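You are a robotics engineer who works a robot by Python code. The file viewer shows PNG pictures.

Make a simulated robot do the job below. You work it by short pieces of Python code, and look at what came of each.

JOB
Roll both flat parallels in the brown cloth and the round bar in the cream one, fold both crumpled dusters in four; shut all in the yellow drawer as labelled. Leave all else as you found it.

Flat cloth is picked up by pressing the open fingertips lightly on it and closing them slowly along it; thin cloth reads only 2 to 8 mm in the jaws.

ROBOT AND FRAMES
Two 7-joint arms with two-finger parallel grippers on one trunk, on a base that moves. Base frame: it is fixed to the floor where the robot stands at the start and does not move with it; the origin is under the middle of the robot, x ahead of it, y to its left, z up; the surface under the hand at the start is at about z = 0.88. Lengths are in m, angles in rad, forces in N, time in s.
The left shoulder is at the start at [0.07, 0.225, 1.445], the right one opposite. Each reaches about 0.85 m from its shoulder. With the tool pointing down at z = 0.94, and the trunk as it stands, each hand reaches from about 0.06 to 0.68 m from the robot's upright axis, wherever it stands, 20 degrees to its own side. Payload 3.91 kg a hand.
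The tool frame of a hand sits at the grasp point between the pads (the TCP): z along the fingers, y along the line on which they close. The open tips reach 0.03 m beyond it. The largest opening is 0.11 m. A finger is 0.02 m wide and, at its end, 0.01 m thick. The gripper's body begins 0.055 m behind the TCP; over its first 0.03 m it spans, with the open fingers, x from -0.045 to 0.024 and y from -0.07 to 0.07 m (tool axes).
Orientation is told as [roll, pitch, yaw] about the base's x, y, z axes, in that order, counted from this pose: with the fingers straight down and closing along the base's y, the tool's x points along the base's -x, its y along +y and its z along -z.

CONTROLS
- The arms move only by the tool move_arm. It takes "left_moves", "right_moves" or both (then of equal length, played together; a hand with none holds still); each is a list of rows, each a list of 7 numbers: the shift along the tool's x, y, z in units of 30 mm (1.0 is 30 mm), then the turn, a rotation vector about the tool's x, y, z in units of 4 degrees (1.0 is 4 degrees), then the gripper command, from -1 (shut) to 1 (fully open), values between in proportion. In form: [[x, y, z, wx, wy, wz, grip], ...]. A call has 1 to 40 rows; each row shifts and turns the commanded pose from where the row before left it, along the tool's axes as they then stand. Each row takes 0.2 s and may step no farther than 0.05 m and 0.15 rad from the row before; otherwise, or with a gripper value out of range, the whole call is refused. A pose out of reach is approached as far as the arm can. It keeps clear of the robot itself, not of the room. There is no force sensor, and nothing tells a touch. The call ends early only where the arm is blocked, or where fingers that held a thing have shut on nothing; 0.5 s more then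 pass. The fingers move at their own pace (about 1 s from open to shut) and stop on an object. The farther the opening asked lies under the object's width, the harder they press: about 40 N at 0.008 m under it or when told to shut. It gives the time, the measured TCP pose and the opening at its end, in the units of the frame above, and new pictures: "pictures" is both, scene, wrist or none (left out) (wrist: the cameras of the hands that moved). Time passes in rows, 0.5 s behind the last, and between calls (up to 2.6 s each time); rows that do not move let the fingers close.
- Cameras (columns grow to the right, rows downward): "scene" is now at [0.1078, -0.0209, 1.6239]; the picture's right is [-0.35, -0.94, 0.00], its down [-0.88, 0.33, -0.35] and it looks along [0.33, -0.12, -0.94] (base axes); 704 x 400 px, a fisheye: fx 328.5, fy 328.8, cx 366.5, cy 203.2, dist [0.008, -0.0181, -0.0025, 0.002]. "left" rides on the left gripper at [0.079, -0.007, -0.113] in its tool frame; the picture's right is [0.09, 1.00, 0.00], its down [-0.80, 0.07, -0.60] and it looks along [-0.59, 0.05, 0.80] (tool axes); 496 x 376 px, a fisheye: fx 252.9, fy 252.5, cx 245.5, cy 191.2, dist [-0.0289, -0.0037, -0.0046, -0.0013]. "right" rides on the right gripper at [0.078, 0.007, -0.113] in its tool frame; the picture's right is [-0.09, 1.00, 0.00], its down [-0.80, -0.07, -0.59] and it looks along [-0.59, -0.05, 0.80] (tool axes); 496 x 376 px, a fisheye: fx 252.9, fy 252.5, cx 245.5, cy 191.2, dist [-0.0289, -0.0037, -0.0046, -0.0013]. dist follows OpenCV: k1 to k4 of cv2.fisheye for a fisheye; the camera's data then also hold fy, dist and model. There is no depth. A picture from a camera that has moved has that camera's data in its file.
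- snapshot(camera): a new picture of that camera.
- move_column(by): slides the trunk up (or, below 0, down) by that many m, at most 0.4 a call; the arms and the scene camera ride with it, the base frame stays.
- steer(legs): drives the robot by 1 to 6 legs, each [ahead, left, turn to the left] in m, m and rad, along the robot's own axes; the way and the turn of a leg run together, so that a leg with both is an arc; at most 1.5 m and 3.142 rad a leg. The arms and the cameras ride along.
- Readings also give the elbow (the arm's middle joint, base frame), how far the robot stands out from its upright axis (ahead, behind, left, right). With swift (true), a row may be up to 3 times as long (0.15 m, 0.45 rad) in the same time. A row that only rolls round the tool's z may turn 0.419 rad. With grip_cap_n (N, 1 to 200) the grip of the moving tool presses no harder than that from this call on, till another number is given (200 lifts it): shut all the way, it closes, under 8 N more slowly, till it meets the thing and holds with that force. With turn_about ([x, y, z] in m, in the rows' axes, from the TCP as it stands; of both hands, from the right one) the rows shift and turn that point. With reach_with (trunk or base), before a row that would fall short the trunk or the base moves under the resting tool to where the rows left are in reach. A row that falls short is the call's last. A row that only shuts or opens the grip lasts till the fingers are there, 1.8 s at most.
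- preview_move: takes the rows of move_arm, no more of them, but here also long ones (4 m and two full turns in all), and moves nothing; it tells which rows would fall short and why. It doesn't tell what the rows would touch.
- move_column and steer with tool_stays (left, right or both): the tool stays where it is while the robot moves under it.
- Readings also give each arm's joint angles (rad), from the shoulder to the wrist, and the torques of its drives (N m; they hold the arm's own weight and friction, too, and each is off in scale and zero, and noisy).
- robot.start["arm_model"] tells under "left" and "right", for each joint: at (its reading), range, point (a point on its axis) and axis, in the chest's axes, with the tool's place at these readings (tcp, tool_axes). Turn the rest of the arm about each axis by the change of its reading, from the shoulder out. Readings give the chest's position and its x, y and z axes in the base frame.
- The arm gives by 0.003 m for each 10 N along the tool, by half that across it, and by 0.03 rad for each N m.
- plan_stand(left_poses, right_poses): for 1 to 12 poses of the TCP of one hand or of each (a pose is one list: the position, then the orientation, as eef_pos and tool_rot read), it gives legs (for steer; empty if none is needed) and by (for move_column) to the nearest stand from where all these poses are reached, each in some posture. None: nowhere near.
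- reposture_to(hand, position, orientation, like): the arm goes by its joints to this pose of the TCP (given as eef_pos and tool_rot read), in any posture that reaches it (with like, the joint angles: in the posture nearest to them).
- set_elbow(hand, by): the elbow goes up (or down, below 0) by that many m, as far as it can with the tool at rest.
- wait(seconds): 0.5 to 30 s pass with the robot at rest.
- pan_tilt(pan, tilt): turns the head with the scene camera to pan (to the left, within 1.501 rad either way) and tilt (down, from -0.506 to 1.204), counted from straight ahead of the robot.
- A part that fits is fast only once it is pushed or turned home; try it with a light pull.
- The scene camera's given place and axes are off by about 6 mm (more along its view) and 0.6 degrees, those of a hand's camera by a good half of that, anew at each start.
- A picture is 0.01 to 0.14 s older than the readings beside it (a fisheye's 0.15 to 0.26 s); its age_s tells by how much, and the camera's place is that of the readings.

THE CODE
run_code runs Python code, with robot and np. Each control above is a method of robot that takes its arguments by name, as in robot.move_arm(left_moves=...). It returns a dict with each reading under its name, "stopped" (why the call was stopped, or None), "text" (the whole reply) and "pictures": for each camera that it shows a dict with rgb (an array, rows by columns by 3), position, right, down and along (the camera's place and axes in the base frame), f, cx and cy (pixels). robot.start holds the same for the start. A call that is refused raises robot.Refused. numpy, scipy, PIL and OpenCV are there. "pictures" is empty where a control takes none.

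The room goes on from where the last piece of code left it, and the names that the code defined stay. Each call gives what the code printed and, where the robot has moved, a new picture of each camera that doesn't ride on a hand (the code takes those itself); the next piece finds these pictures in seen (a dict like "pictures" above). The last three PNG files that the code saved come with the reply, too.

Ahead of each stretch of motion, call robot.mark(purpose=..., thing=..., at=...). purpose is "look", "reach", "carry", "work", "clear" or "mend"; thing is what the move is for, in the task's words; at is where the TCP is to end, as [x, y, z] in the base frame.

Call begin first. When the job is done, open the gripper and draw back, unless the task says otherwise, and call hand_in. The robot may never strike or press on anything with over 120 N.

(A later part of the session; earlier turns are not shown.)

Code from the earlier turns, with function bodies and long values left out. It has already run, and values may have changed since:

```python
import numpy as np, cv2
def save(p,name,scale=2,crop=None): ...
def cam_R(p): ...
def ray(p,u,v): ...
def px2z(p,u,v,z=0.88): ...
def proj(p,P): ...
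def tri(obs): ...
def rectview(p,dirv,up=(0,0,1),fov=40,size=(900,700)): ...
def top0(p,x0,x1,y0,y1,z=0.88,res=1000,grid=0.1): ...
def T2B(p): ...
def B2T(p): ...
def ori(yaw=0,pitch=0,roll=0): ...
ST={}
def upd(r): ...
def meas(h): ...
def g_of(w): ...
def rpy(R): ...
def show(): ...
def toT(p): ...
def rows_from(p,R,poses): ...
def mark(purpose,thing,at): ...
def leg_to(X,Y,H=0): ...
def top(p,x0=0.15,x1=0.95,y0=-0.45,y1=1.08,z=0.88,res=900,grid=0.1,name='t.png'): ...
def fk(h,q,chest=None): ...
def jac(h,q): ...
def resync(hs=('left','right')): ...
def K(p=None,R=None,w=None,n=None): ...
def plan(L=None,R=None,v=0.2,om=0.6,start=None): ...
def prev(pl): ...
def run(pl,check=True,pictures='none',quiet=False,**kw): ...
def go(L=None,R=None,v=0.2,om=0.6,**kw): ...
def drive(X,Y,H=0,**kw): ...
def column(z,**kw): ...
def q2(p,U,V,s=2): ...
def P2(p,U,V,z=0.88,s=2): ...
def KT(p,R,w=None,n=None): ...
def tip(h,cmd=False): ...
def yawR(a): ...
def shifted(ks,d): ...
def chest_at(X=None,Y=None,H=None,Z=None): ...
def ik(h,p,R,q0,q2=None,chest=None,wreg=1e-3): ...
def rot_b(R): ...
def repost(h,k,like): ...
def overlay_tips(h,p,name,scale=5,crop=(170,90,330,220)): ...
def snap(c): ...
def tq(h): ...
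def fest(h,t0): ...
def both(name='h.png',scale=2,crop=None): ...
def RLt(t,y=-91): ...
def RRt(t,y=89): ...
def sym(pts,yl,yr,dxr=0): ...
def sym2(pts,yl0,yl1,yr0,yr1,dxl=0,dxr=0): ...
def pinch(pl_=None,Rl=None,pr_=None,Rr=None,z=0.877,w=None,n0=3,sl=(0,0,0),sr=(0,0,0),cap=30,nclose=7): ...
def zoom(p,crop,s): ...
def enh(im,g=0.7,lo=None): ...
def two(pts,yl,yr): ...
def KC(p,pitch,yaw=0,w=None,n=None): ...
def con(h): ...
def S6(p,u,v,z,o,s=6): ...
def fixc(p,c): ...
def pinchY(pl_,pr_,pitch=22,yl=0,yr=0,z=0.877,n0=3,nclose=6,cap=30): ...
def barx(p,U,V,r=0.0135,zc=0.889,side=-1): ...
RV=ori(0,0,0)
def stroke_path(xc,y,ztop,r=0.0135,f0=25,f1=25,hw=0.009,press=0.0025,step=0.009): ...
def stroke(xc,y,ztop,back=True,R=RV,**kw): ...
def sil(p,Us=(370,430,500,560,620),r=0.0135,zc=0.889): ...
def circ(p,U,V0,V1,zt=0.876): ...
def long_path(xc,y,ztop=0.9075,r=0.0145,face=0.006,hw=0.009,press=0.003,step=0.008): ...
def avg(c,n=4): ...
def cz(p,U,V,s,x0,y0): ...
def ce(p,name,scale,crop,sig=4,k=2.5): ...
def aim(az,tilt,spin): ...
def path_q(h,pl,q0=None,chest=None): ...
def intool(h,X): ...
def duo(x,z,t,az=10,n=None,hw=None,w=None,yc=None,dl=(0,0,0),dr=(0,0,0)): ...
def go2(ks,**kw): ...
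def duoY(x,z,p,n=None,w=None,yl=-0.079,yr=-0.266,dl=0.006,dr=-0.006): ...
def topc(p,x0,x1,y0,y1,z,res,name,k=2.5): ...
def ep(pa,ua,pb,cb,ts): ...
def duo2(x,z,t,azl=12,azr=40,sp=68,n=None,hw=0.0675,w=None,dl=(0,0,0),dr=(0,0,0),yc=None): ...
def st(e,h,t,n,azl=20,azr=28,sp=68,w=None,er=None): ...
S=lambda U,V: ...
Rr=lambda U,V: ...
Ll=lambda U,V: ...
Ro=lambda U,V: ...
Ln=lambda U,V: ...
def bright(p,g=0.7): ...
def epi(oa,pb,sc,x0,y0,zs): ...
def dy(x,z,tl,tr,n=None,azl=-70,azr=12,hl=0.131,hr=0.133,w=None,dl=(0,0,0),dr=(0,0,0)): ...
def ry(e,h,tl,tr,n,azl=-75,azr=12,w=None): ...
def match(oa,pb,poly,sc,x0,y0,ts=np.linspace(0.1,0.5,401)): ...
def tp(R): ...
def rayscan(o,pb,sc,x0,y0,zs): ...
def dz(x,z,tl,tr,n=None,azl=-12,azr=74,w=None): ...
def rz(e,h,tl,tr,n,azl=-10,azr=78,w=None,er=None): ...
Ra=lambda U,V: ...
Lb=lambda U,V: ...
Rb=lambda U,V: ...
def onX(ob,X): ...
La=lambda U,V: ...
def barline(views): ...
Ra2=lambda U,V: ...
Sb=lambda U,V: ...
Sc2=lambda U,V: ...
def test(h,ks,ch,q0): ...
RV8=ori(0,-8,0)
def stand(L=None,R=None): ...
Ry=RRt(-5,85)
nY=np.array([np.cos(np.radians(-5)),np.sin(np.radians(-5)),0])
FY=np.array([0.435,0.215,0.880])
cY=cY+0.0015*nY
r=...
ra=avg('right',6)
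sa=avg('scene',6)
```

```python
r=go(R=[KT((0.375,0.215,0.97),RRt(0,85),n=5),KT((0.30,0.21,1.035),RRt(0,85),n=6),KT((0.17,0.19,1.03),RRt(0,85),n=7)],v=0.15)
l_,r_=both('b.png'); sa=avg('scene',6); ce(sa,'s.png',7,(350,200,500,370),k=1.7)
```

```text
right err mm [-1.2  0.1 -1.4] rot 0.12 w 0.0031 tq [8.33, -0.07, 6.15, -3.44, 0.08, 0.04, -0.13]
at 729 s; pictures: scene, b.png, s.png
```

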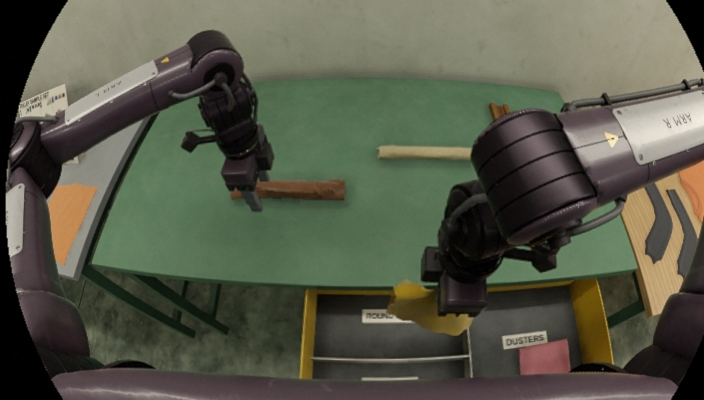

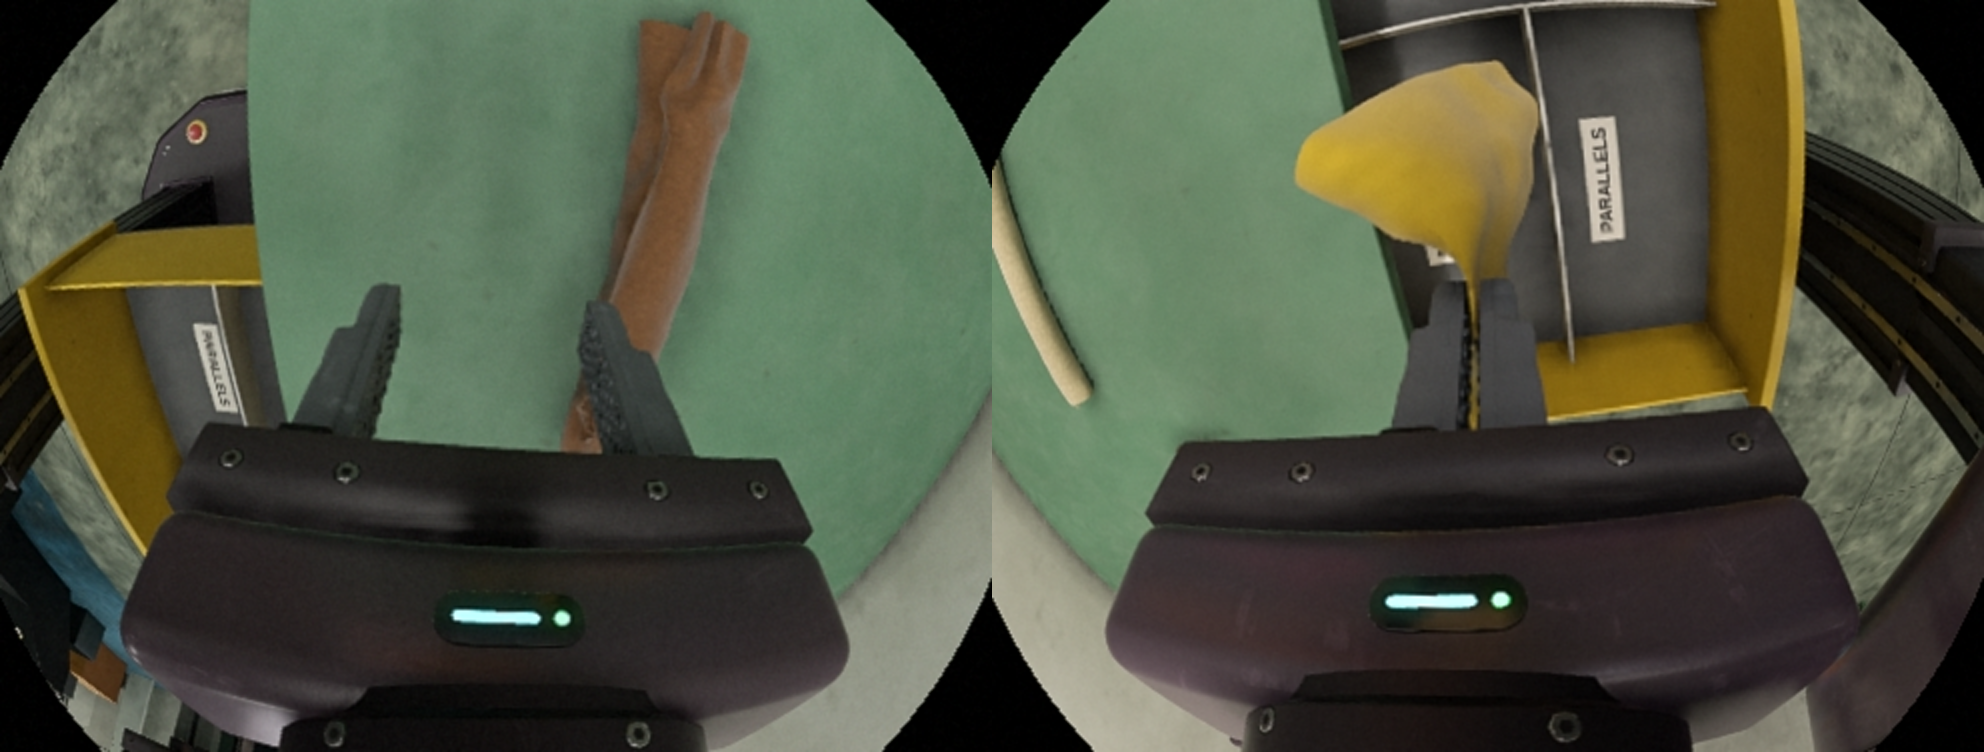

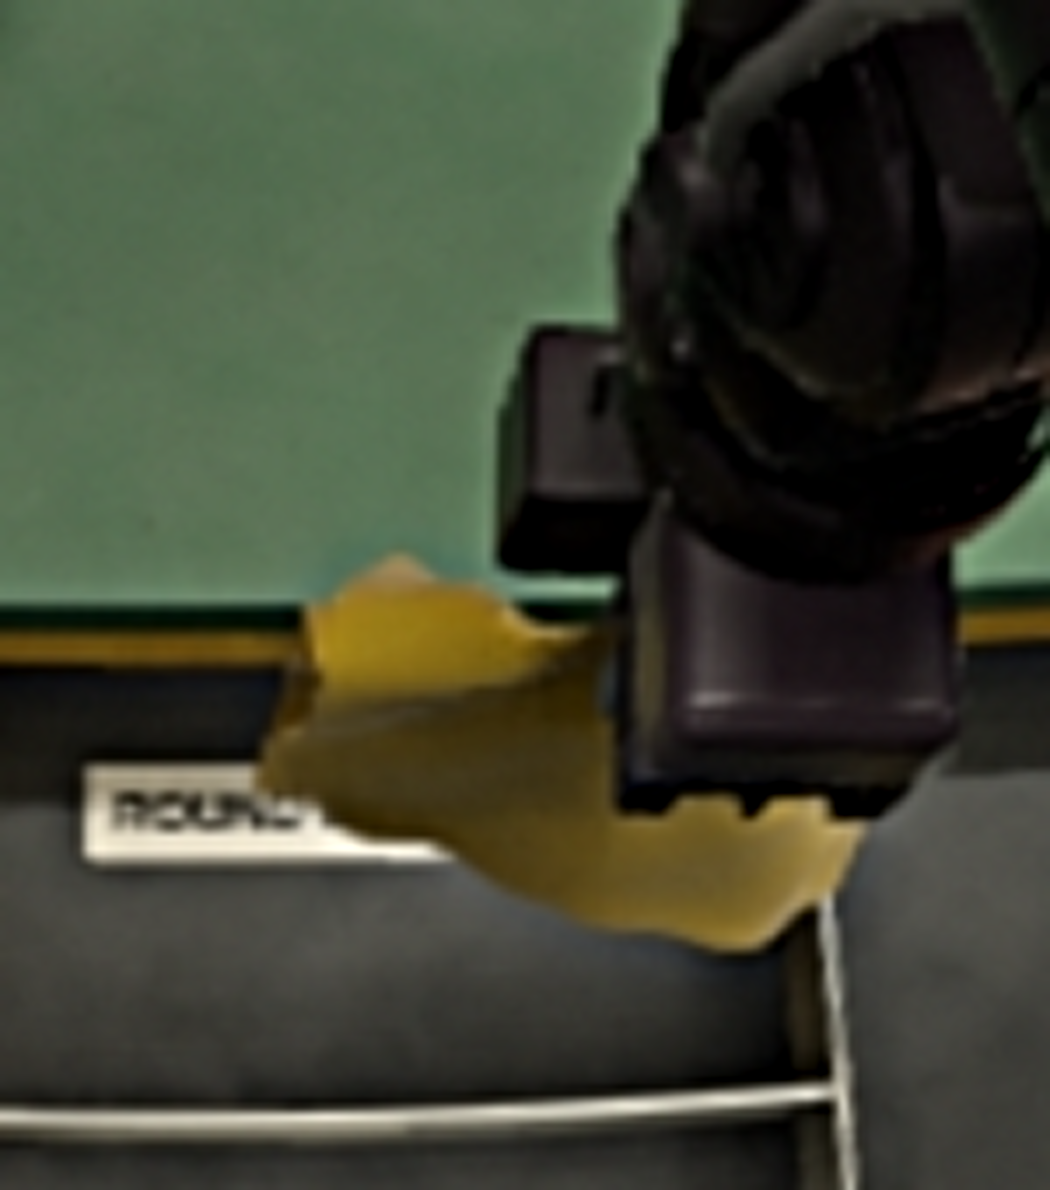

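```python
print(tip('right'))
for z in (1.03,1.01,0.99): print(z,P2(r_,1297-992,170,z),np.round(px2z(*cz(sa,400,555,7,350,200),z),3))
for z in (0.98,0.94,0.90): print(z,P2(r_,1495-992,62,z),P2(r_,1536-992,110,z),np.round(px2z(*cz(sa,740,950,7,350,200),z),3),np.round(px2z(*cz(sa,260,780,7,350,200),z),3))
print('cross div',P2(r_,1527-992,10,0.747),P2(r_,1572-992,360,0.747),'back wall foot',np.round(px2z(*cz(sa,1000,770,7,350,200),0.687),3))
ce(avg('right',6),'r.png',6,(140,20,290,160),k=2.0)
```

```text
[0.16878235 0.19007098 1.02860006]
1.03 [0.2117 0.1333 1.03  ] [0.189 0.243 1.03 ]
1.01 [0.2196 0.1362 1.01  ] [0.197 0.241 1.01 ]
0.99 [0.2276 0.1391 0.99  ] [0.204 0.238 0.99 ]
0.98 [0.1487 0.1159 0.98  ] [0.1369 0.1367 0.98  ] [0.11  0.164 0.98 ] [0.154 0.271 0.98 ]
0.94 [0.1472 0.1166 0.94  ] [0.133  0.1417 0.94  ] [0.117 0.153 0.94 ] [0.164 0.268 0.94 ]
0.9 [0.1457 0.1172 0.9   ] [0.1291 0.1467 0.9   ] [0.125 0.142 0.9  ] [0.175 0.266 0.9  ]
cross div [0.1073 0.0776 0.747 ] [0.1084 0.4205 0.747 ] back wall foot [ 0.224 -0.023  0.687]
at 729 s; pictures: r.png
```

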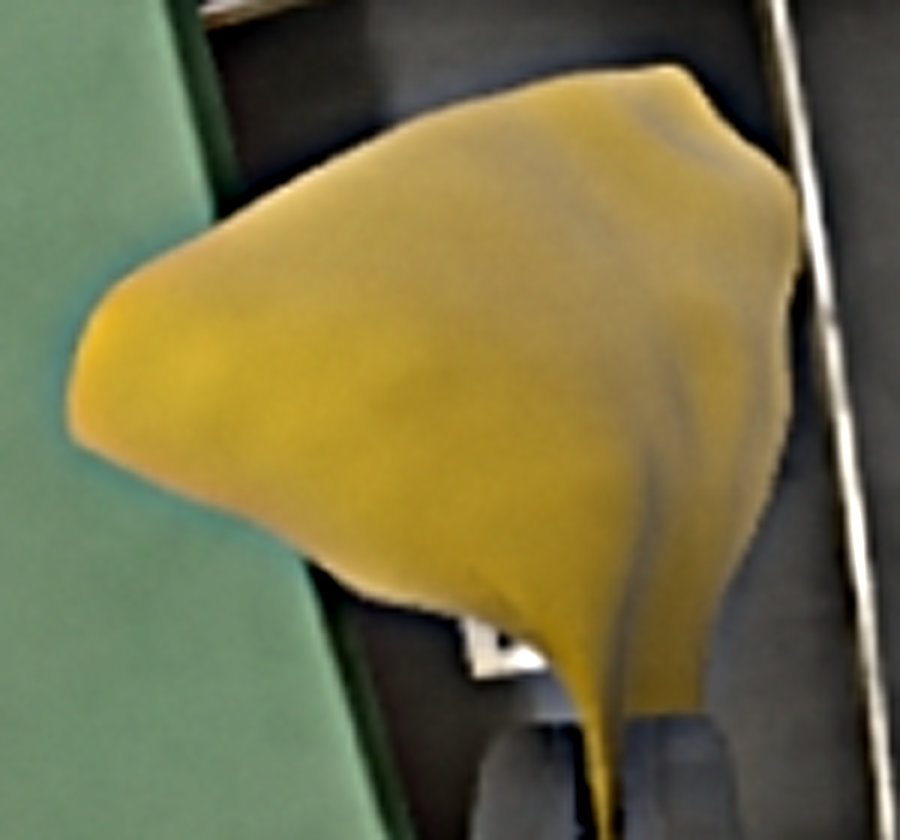

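```python
mark('carry','yellow duster',(0.18,0.125,0.875))
ks=[KT((0.165,0.185,0.90),RRt(0,85),n=6),KT((0.170,0.175,0.853),RRt(0,70),n=4),KT((0.183,0.13,0.845),RV,n=11)]
pl=plan(R=ks,v=0.15); print(prev(pl),path_q('right',pl))
r=run(pl)
l_,r_=both('b.png'); sa=avg('scene',6); ce(sa,'s.png',7,(380,230,560,380),k=1.7)
```

```text
every row is in reach (array([ 1.53,  0.81, -2.17,  2.21, -1.06, -0.39,  2.89]), np.float64(0.0))
right err mm [-1.   0.2 -1. ] rot 0.31 w 0.0031 tq [8.97, 0.49, 6.17, 3.0, 0.03, 0.02, -0.09]
at 736 s; pictures: scene, b.png, s.png
```

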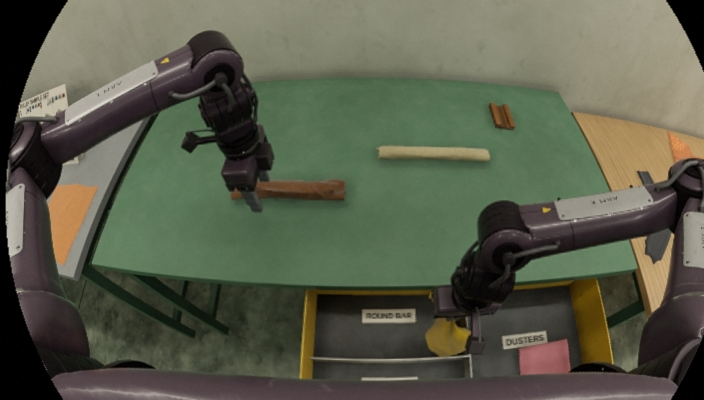

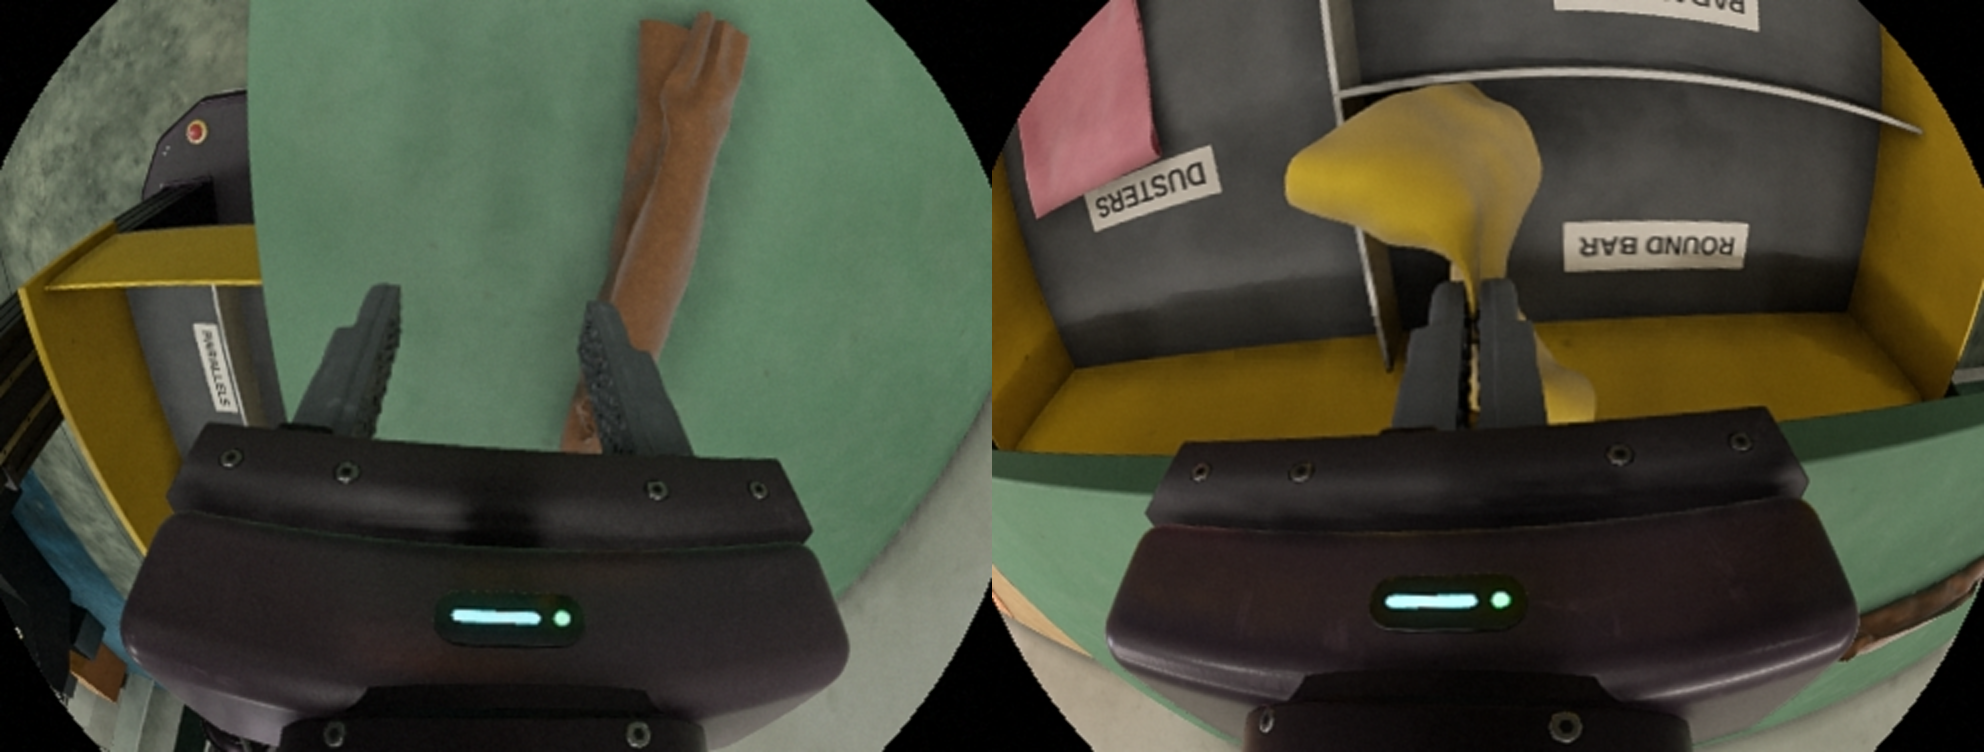

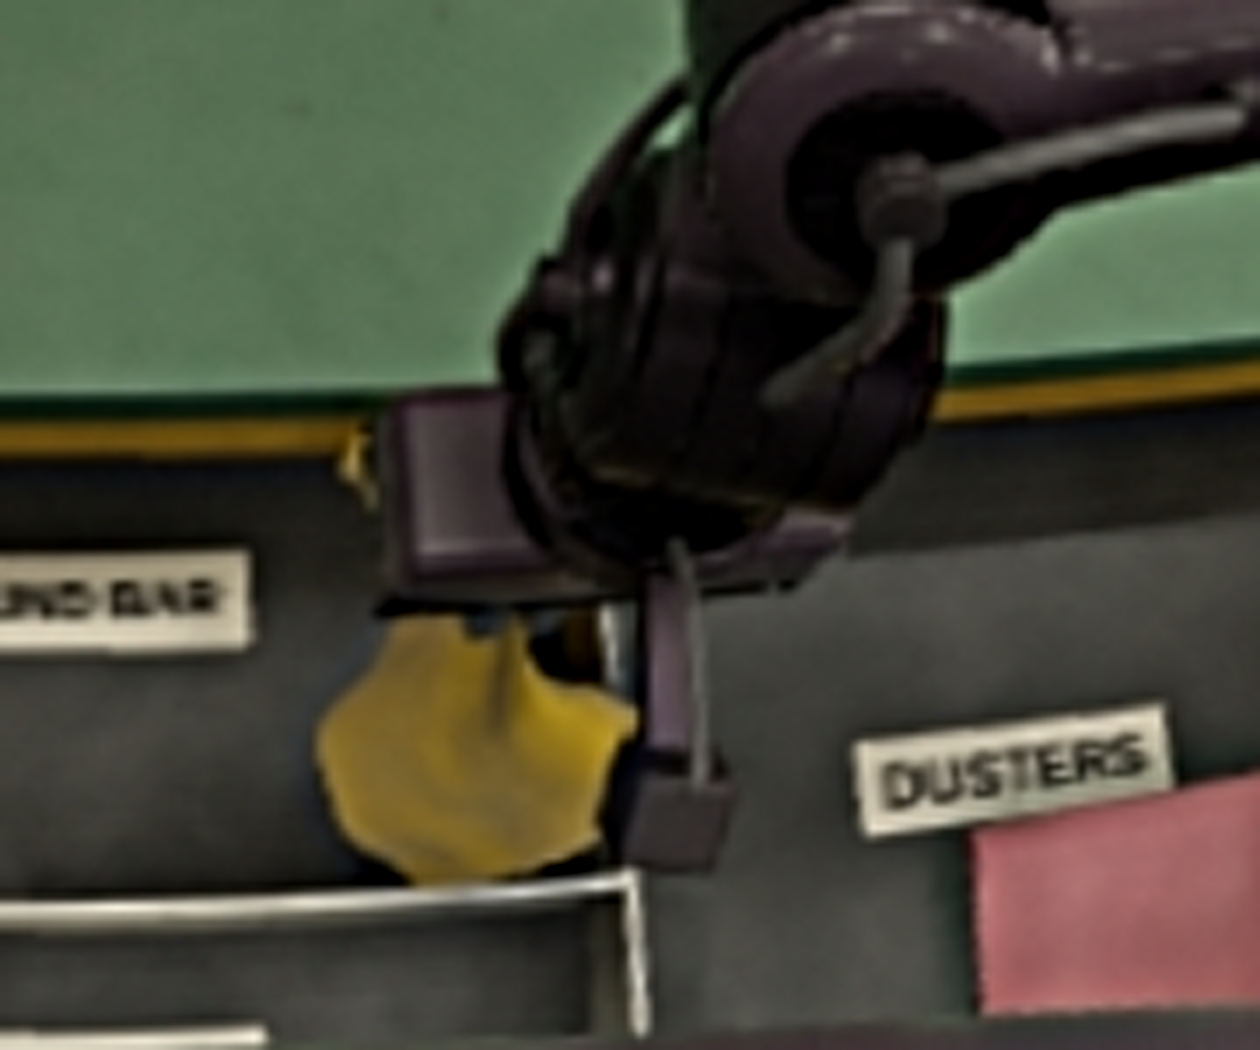

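```python
mark('carry','yellow duster',(0.163,-0.02,0.797))
ks=[KT((0.178,0.085,0.828),ori(0,-3,0),n=4),KT((0.170,0.03,0.803),RV8,n=5),KT((0.166,-0.02,0.768),RV8,n=5)]
r=go(R=ks,v=0.1)
l_,r_=both('b.png'); sa=avg('scene',6); ce(sa,'s.png',7,(400,240,580,385),k=1.7); ce(avg('right',6),'r.png',4,(160,0,420,230),k=2)
```

```text
right err mm [-0.   0.9 -2. ] rot 0.27 w 0.0031 tq [5.52, 4.11, 4.83, 3.74, 0.24, -0.03, -0.03]
at 740 s; pictures: scene, b.png, s.png, r.png
```

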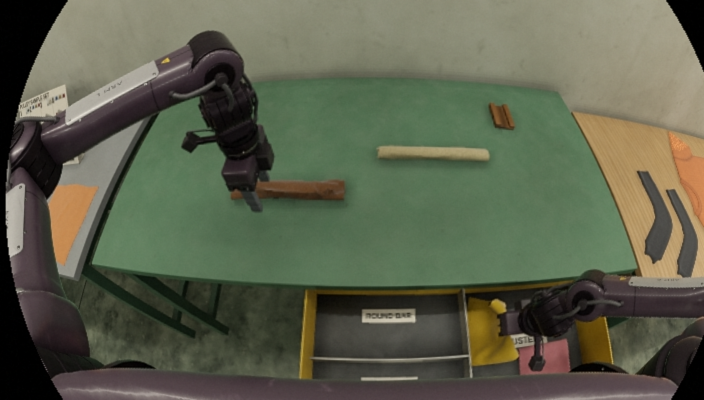

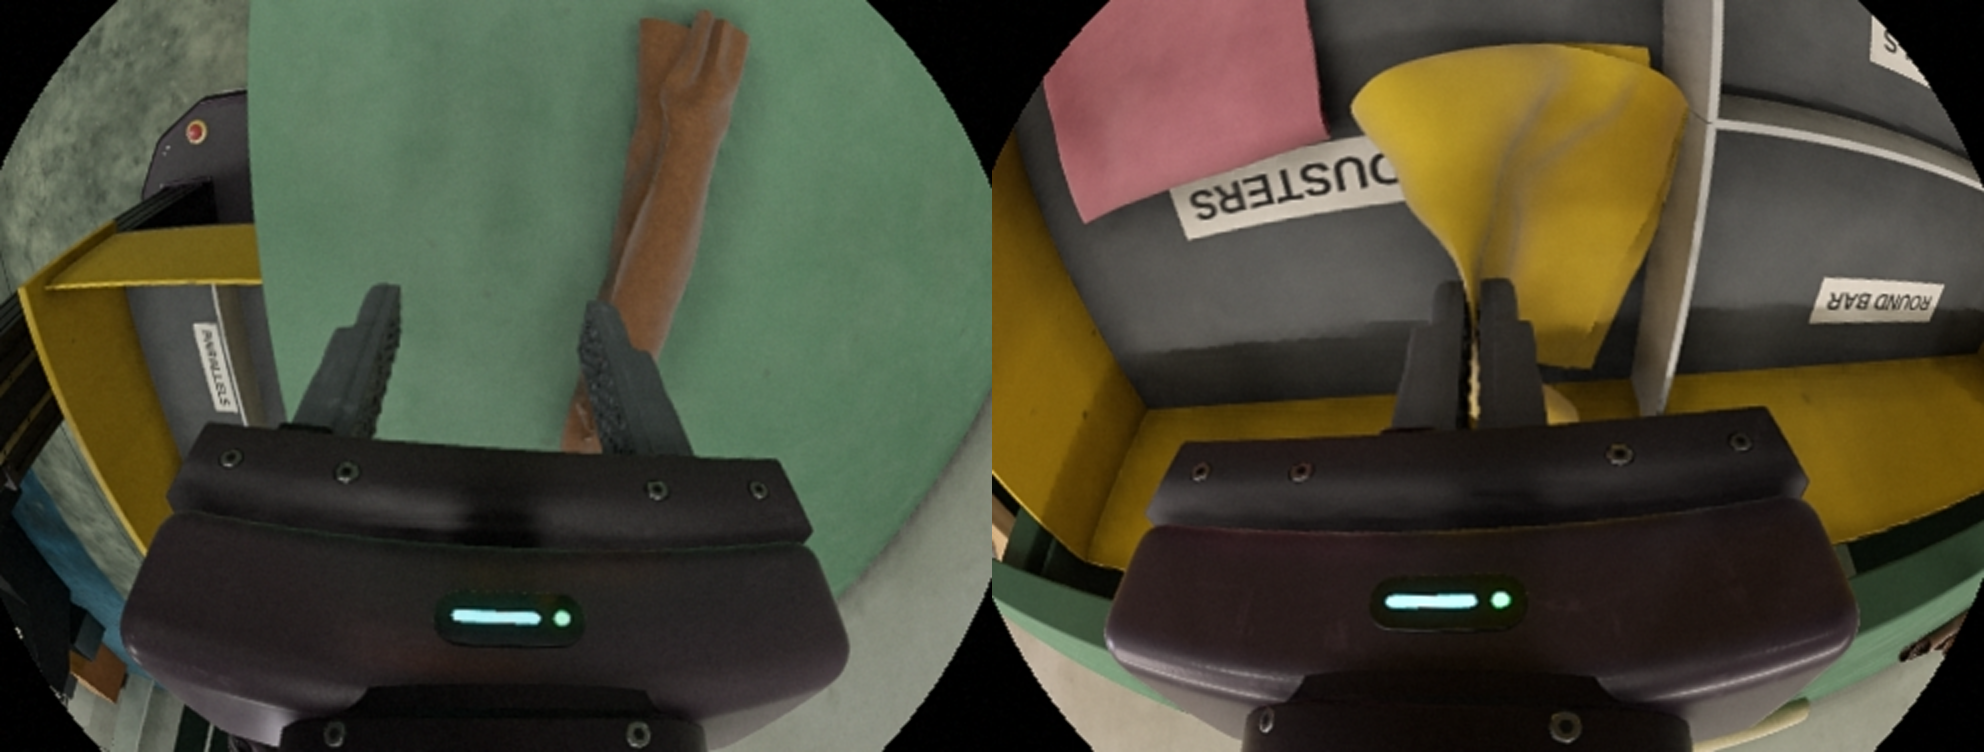

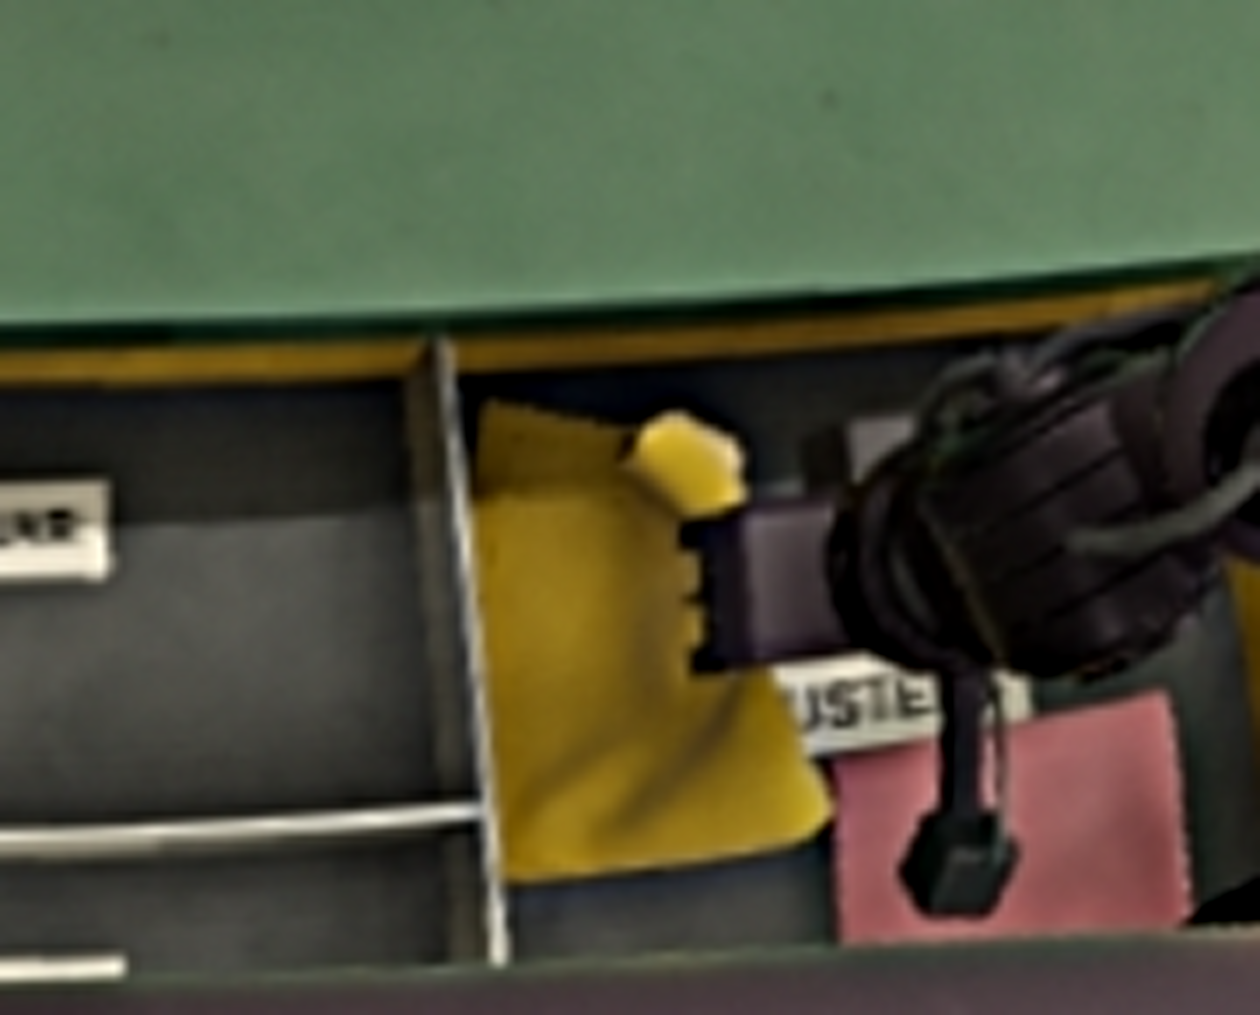

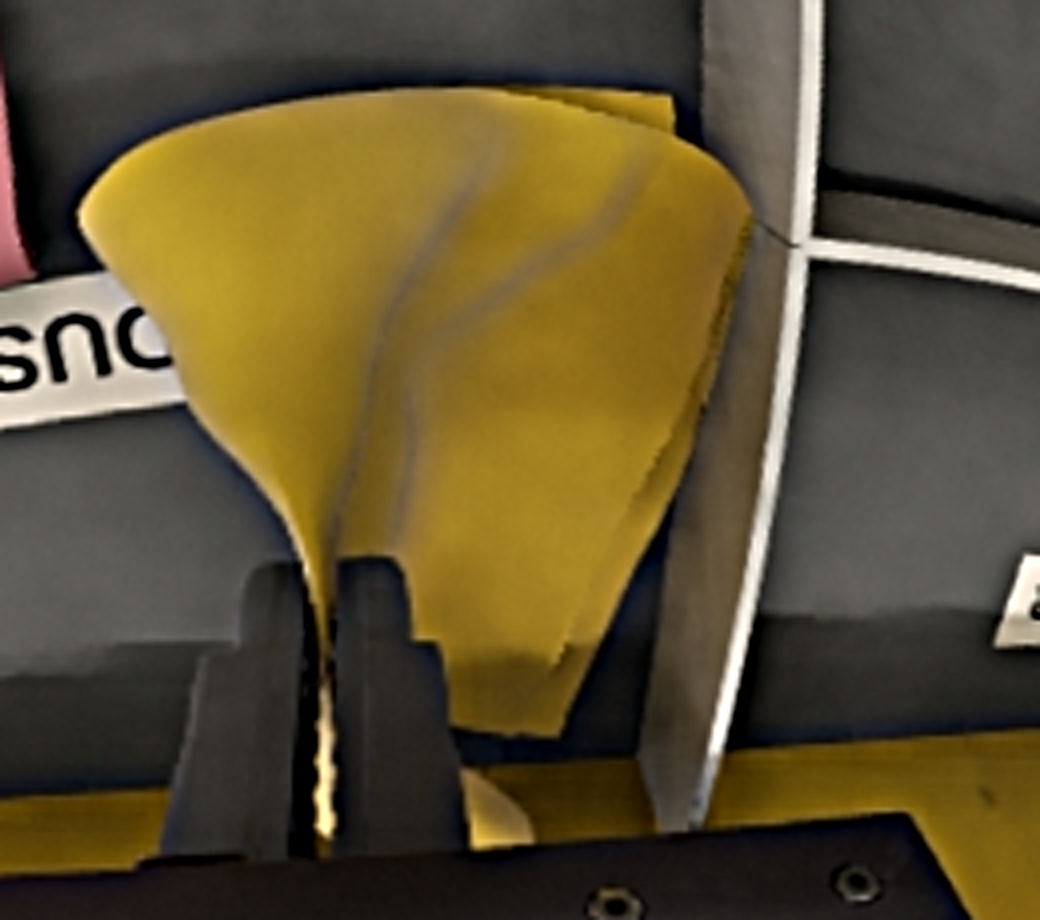

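```python
mark('carry','yellow duster',(0.162,-0.093,0.728))
ks=[KT((0.166,-0.06,0.738),RV8,n=4),KT((0.166,-0.088,0.714),RV8,n=4),KT((0.166,-0.093,0.700),RV8,n=3)]
r=go(R=ks,v=0.1)
l_,r_=both('b.png'); sa=avg('scene',6); ce(sa,'s.png',7,(420,250,600,385),k=1.7); ce(avg('right',6),'r.png',4,(140,0,460,230),k=2)
```

```text
right err mm [-0.4  0.6 -2.1] rot 0.27 w 0.0031 tq [5.1, 7.87, 3.88, 2.53, 0.28, -0.01, -0.08]
at 742 s; pictures: scene, b.png, s.png, r.png
```

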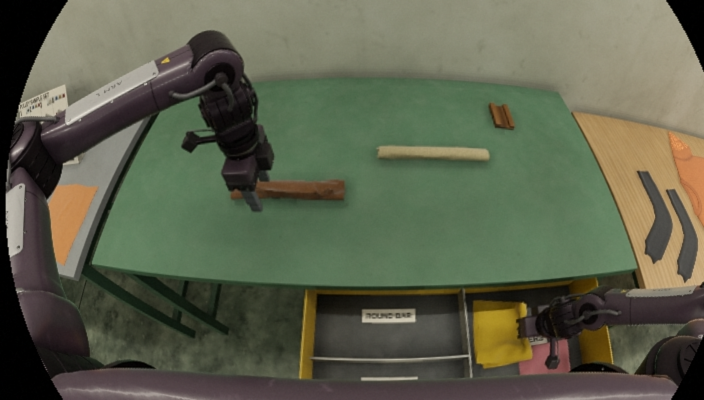

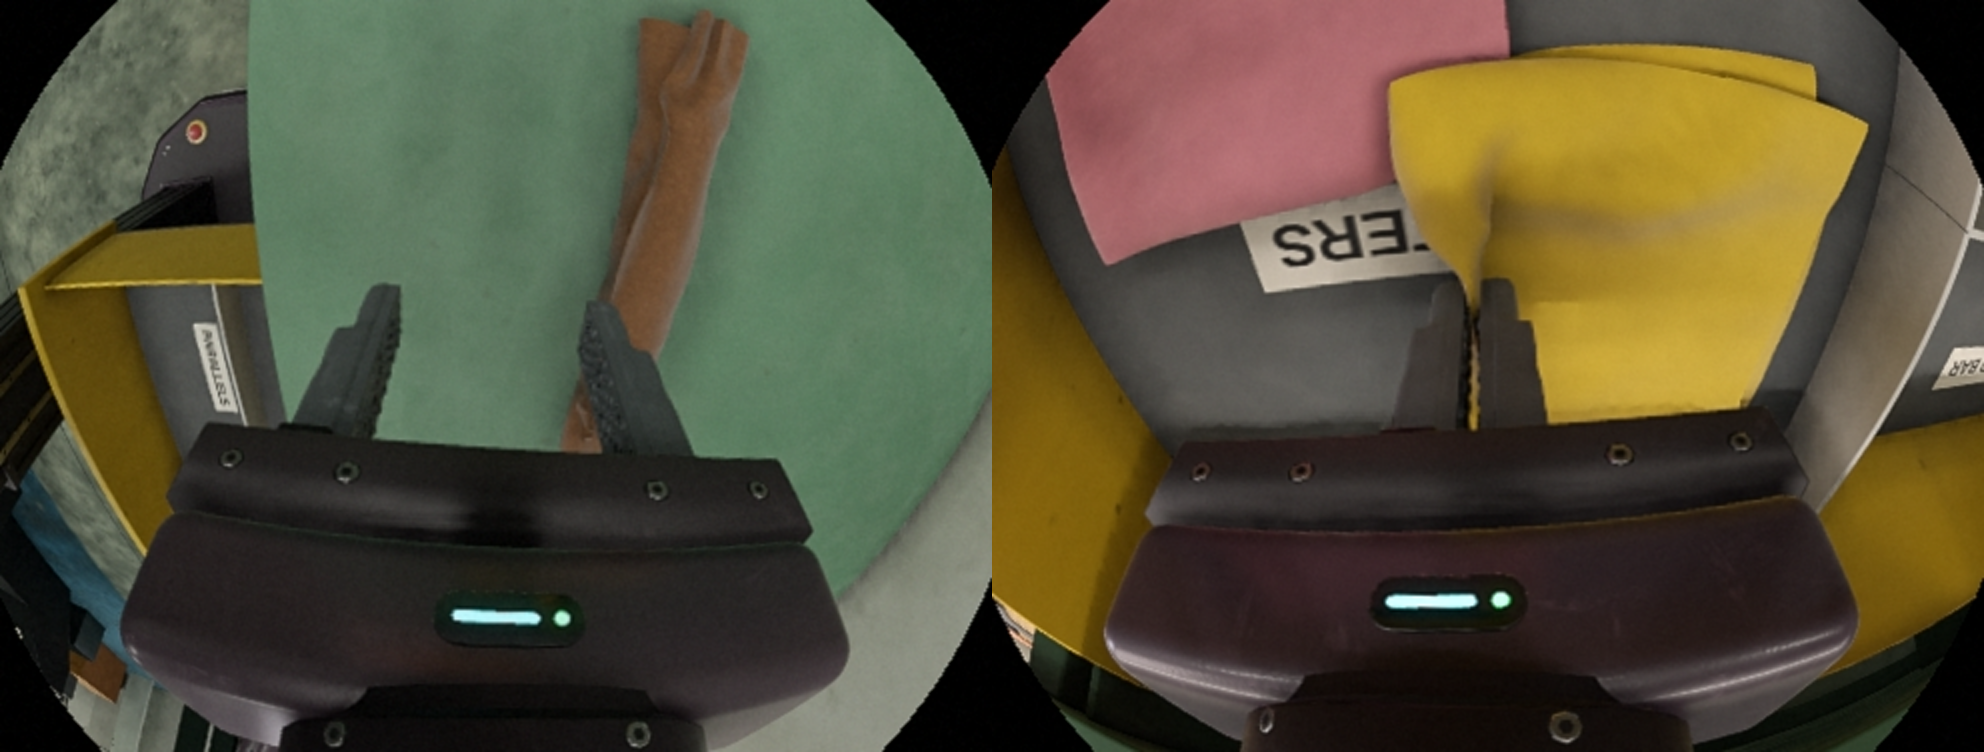

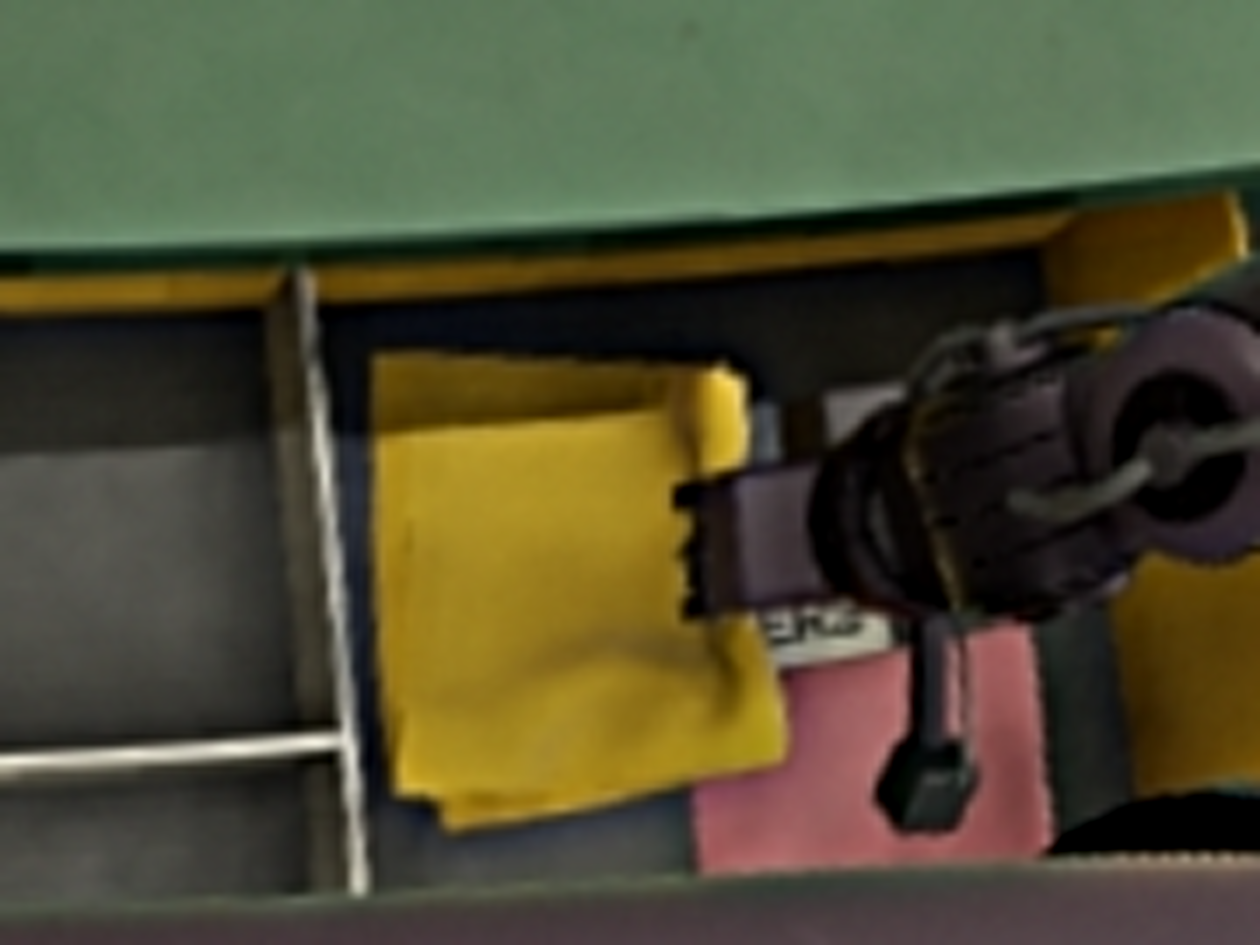

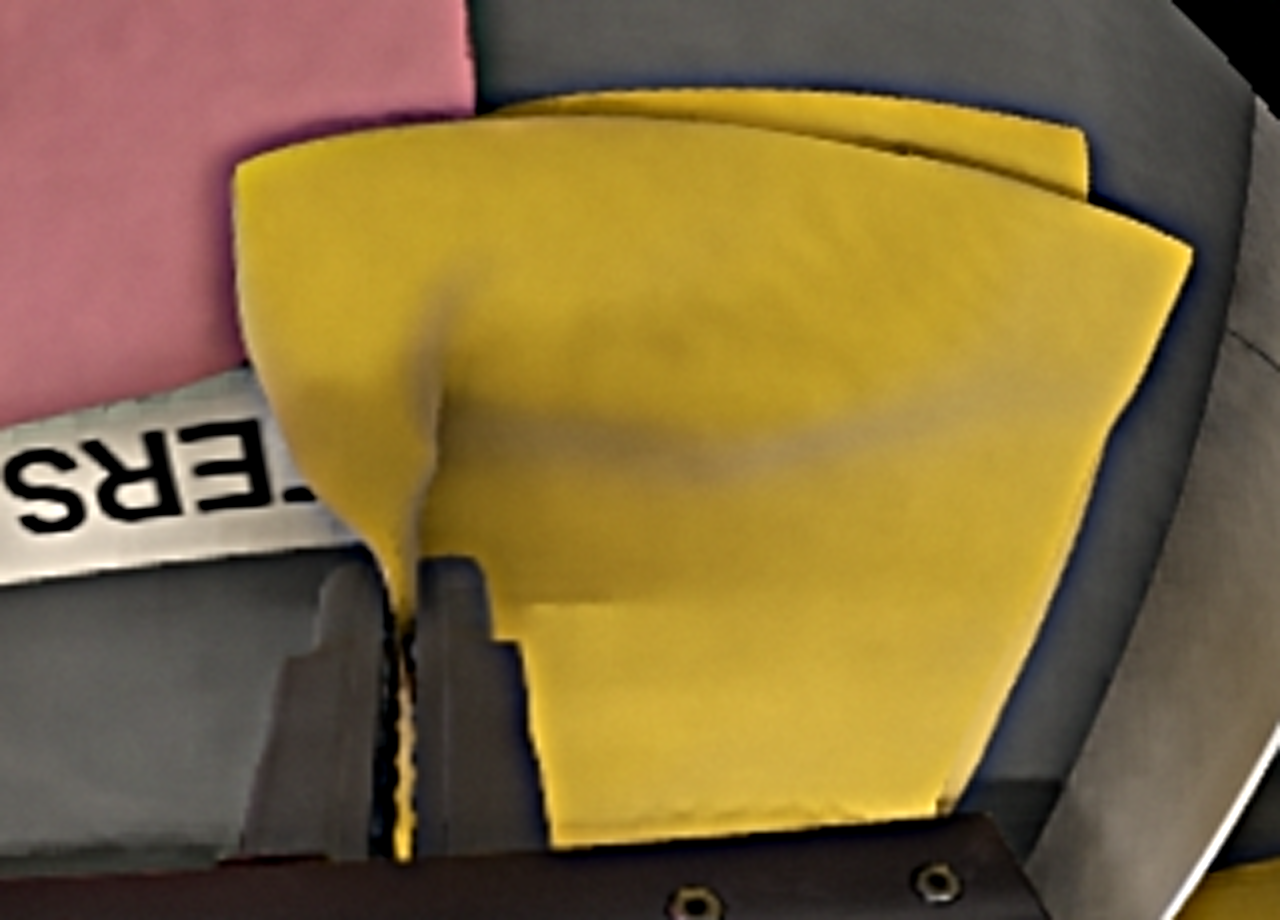

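```python
mark('clear','yellow duster',(0.13,-0.06,0.86))
r=go(R=[KT((0.166,-0.102,0.701),RV8,w=0.024,n=4),KT((0.166,-0.122,0.702),RV8,w=0.045,n=4),KT((0.16,-0.125,0.74),RV8,n=3),KT((0.14,-0.05,0.83),RV,n=5)],v=0.15)
l_,r_=both('b.png'); sa=avg('scene',6); ce(sa,'s.png',7,(420,250,600,385),k=1.7); ra=avg('right',8); topc(ra,0.03,0.28,-0.24,0.09,0.692,3200,'t.png',k=2.5)
```

```text
right err mm [-0.2 -0.2 -1.8] rot 0.43 w 0.0452 tq [3.67, 4.78, 5.59, 3.81, -0.03, 0.01, -0.05]
at 746 s; pictures: scene, b.png, s.png, t.png
```

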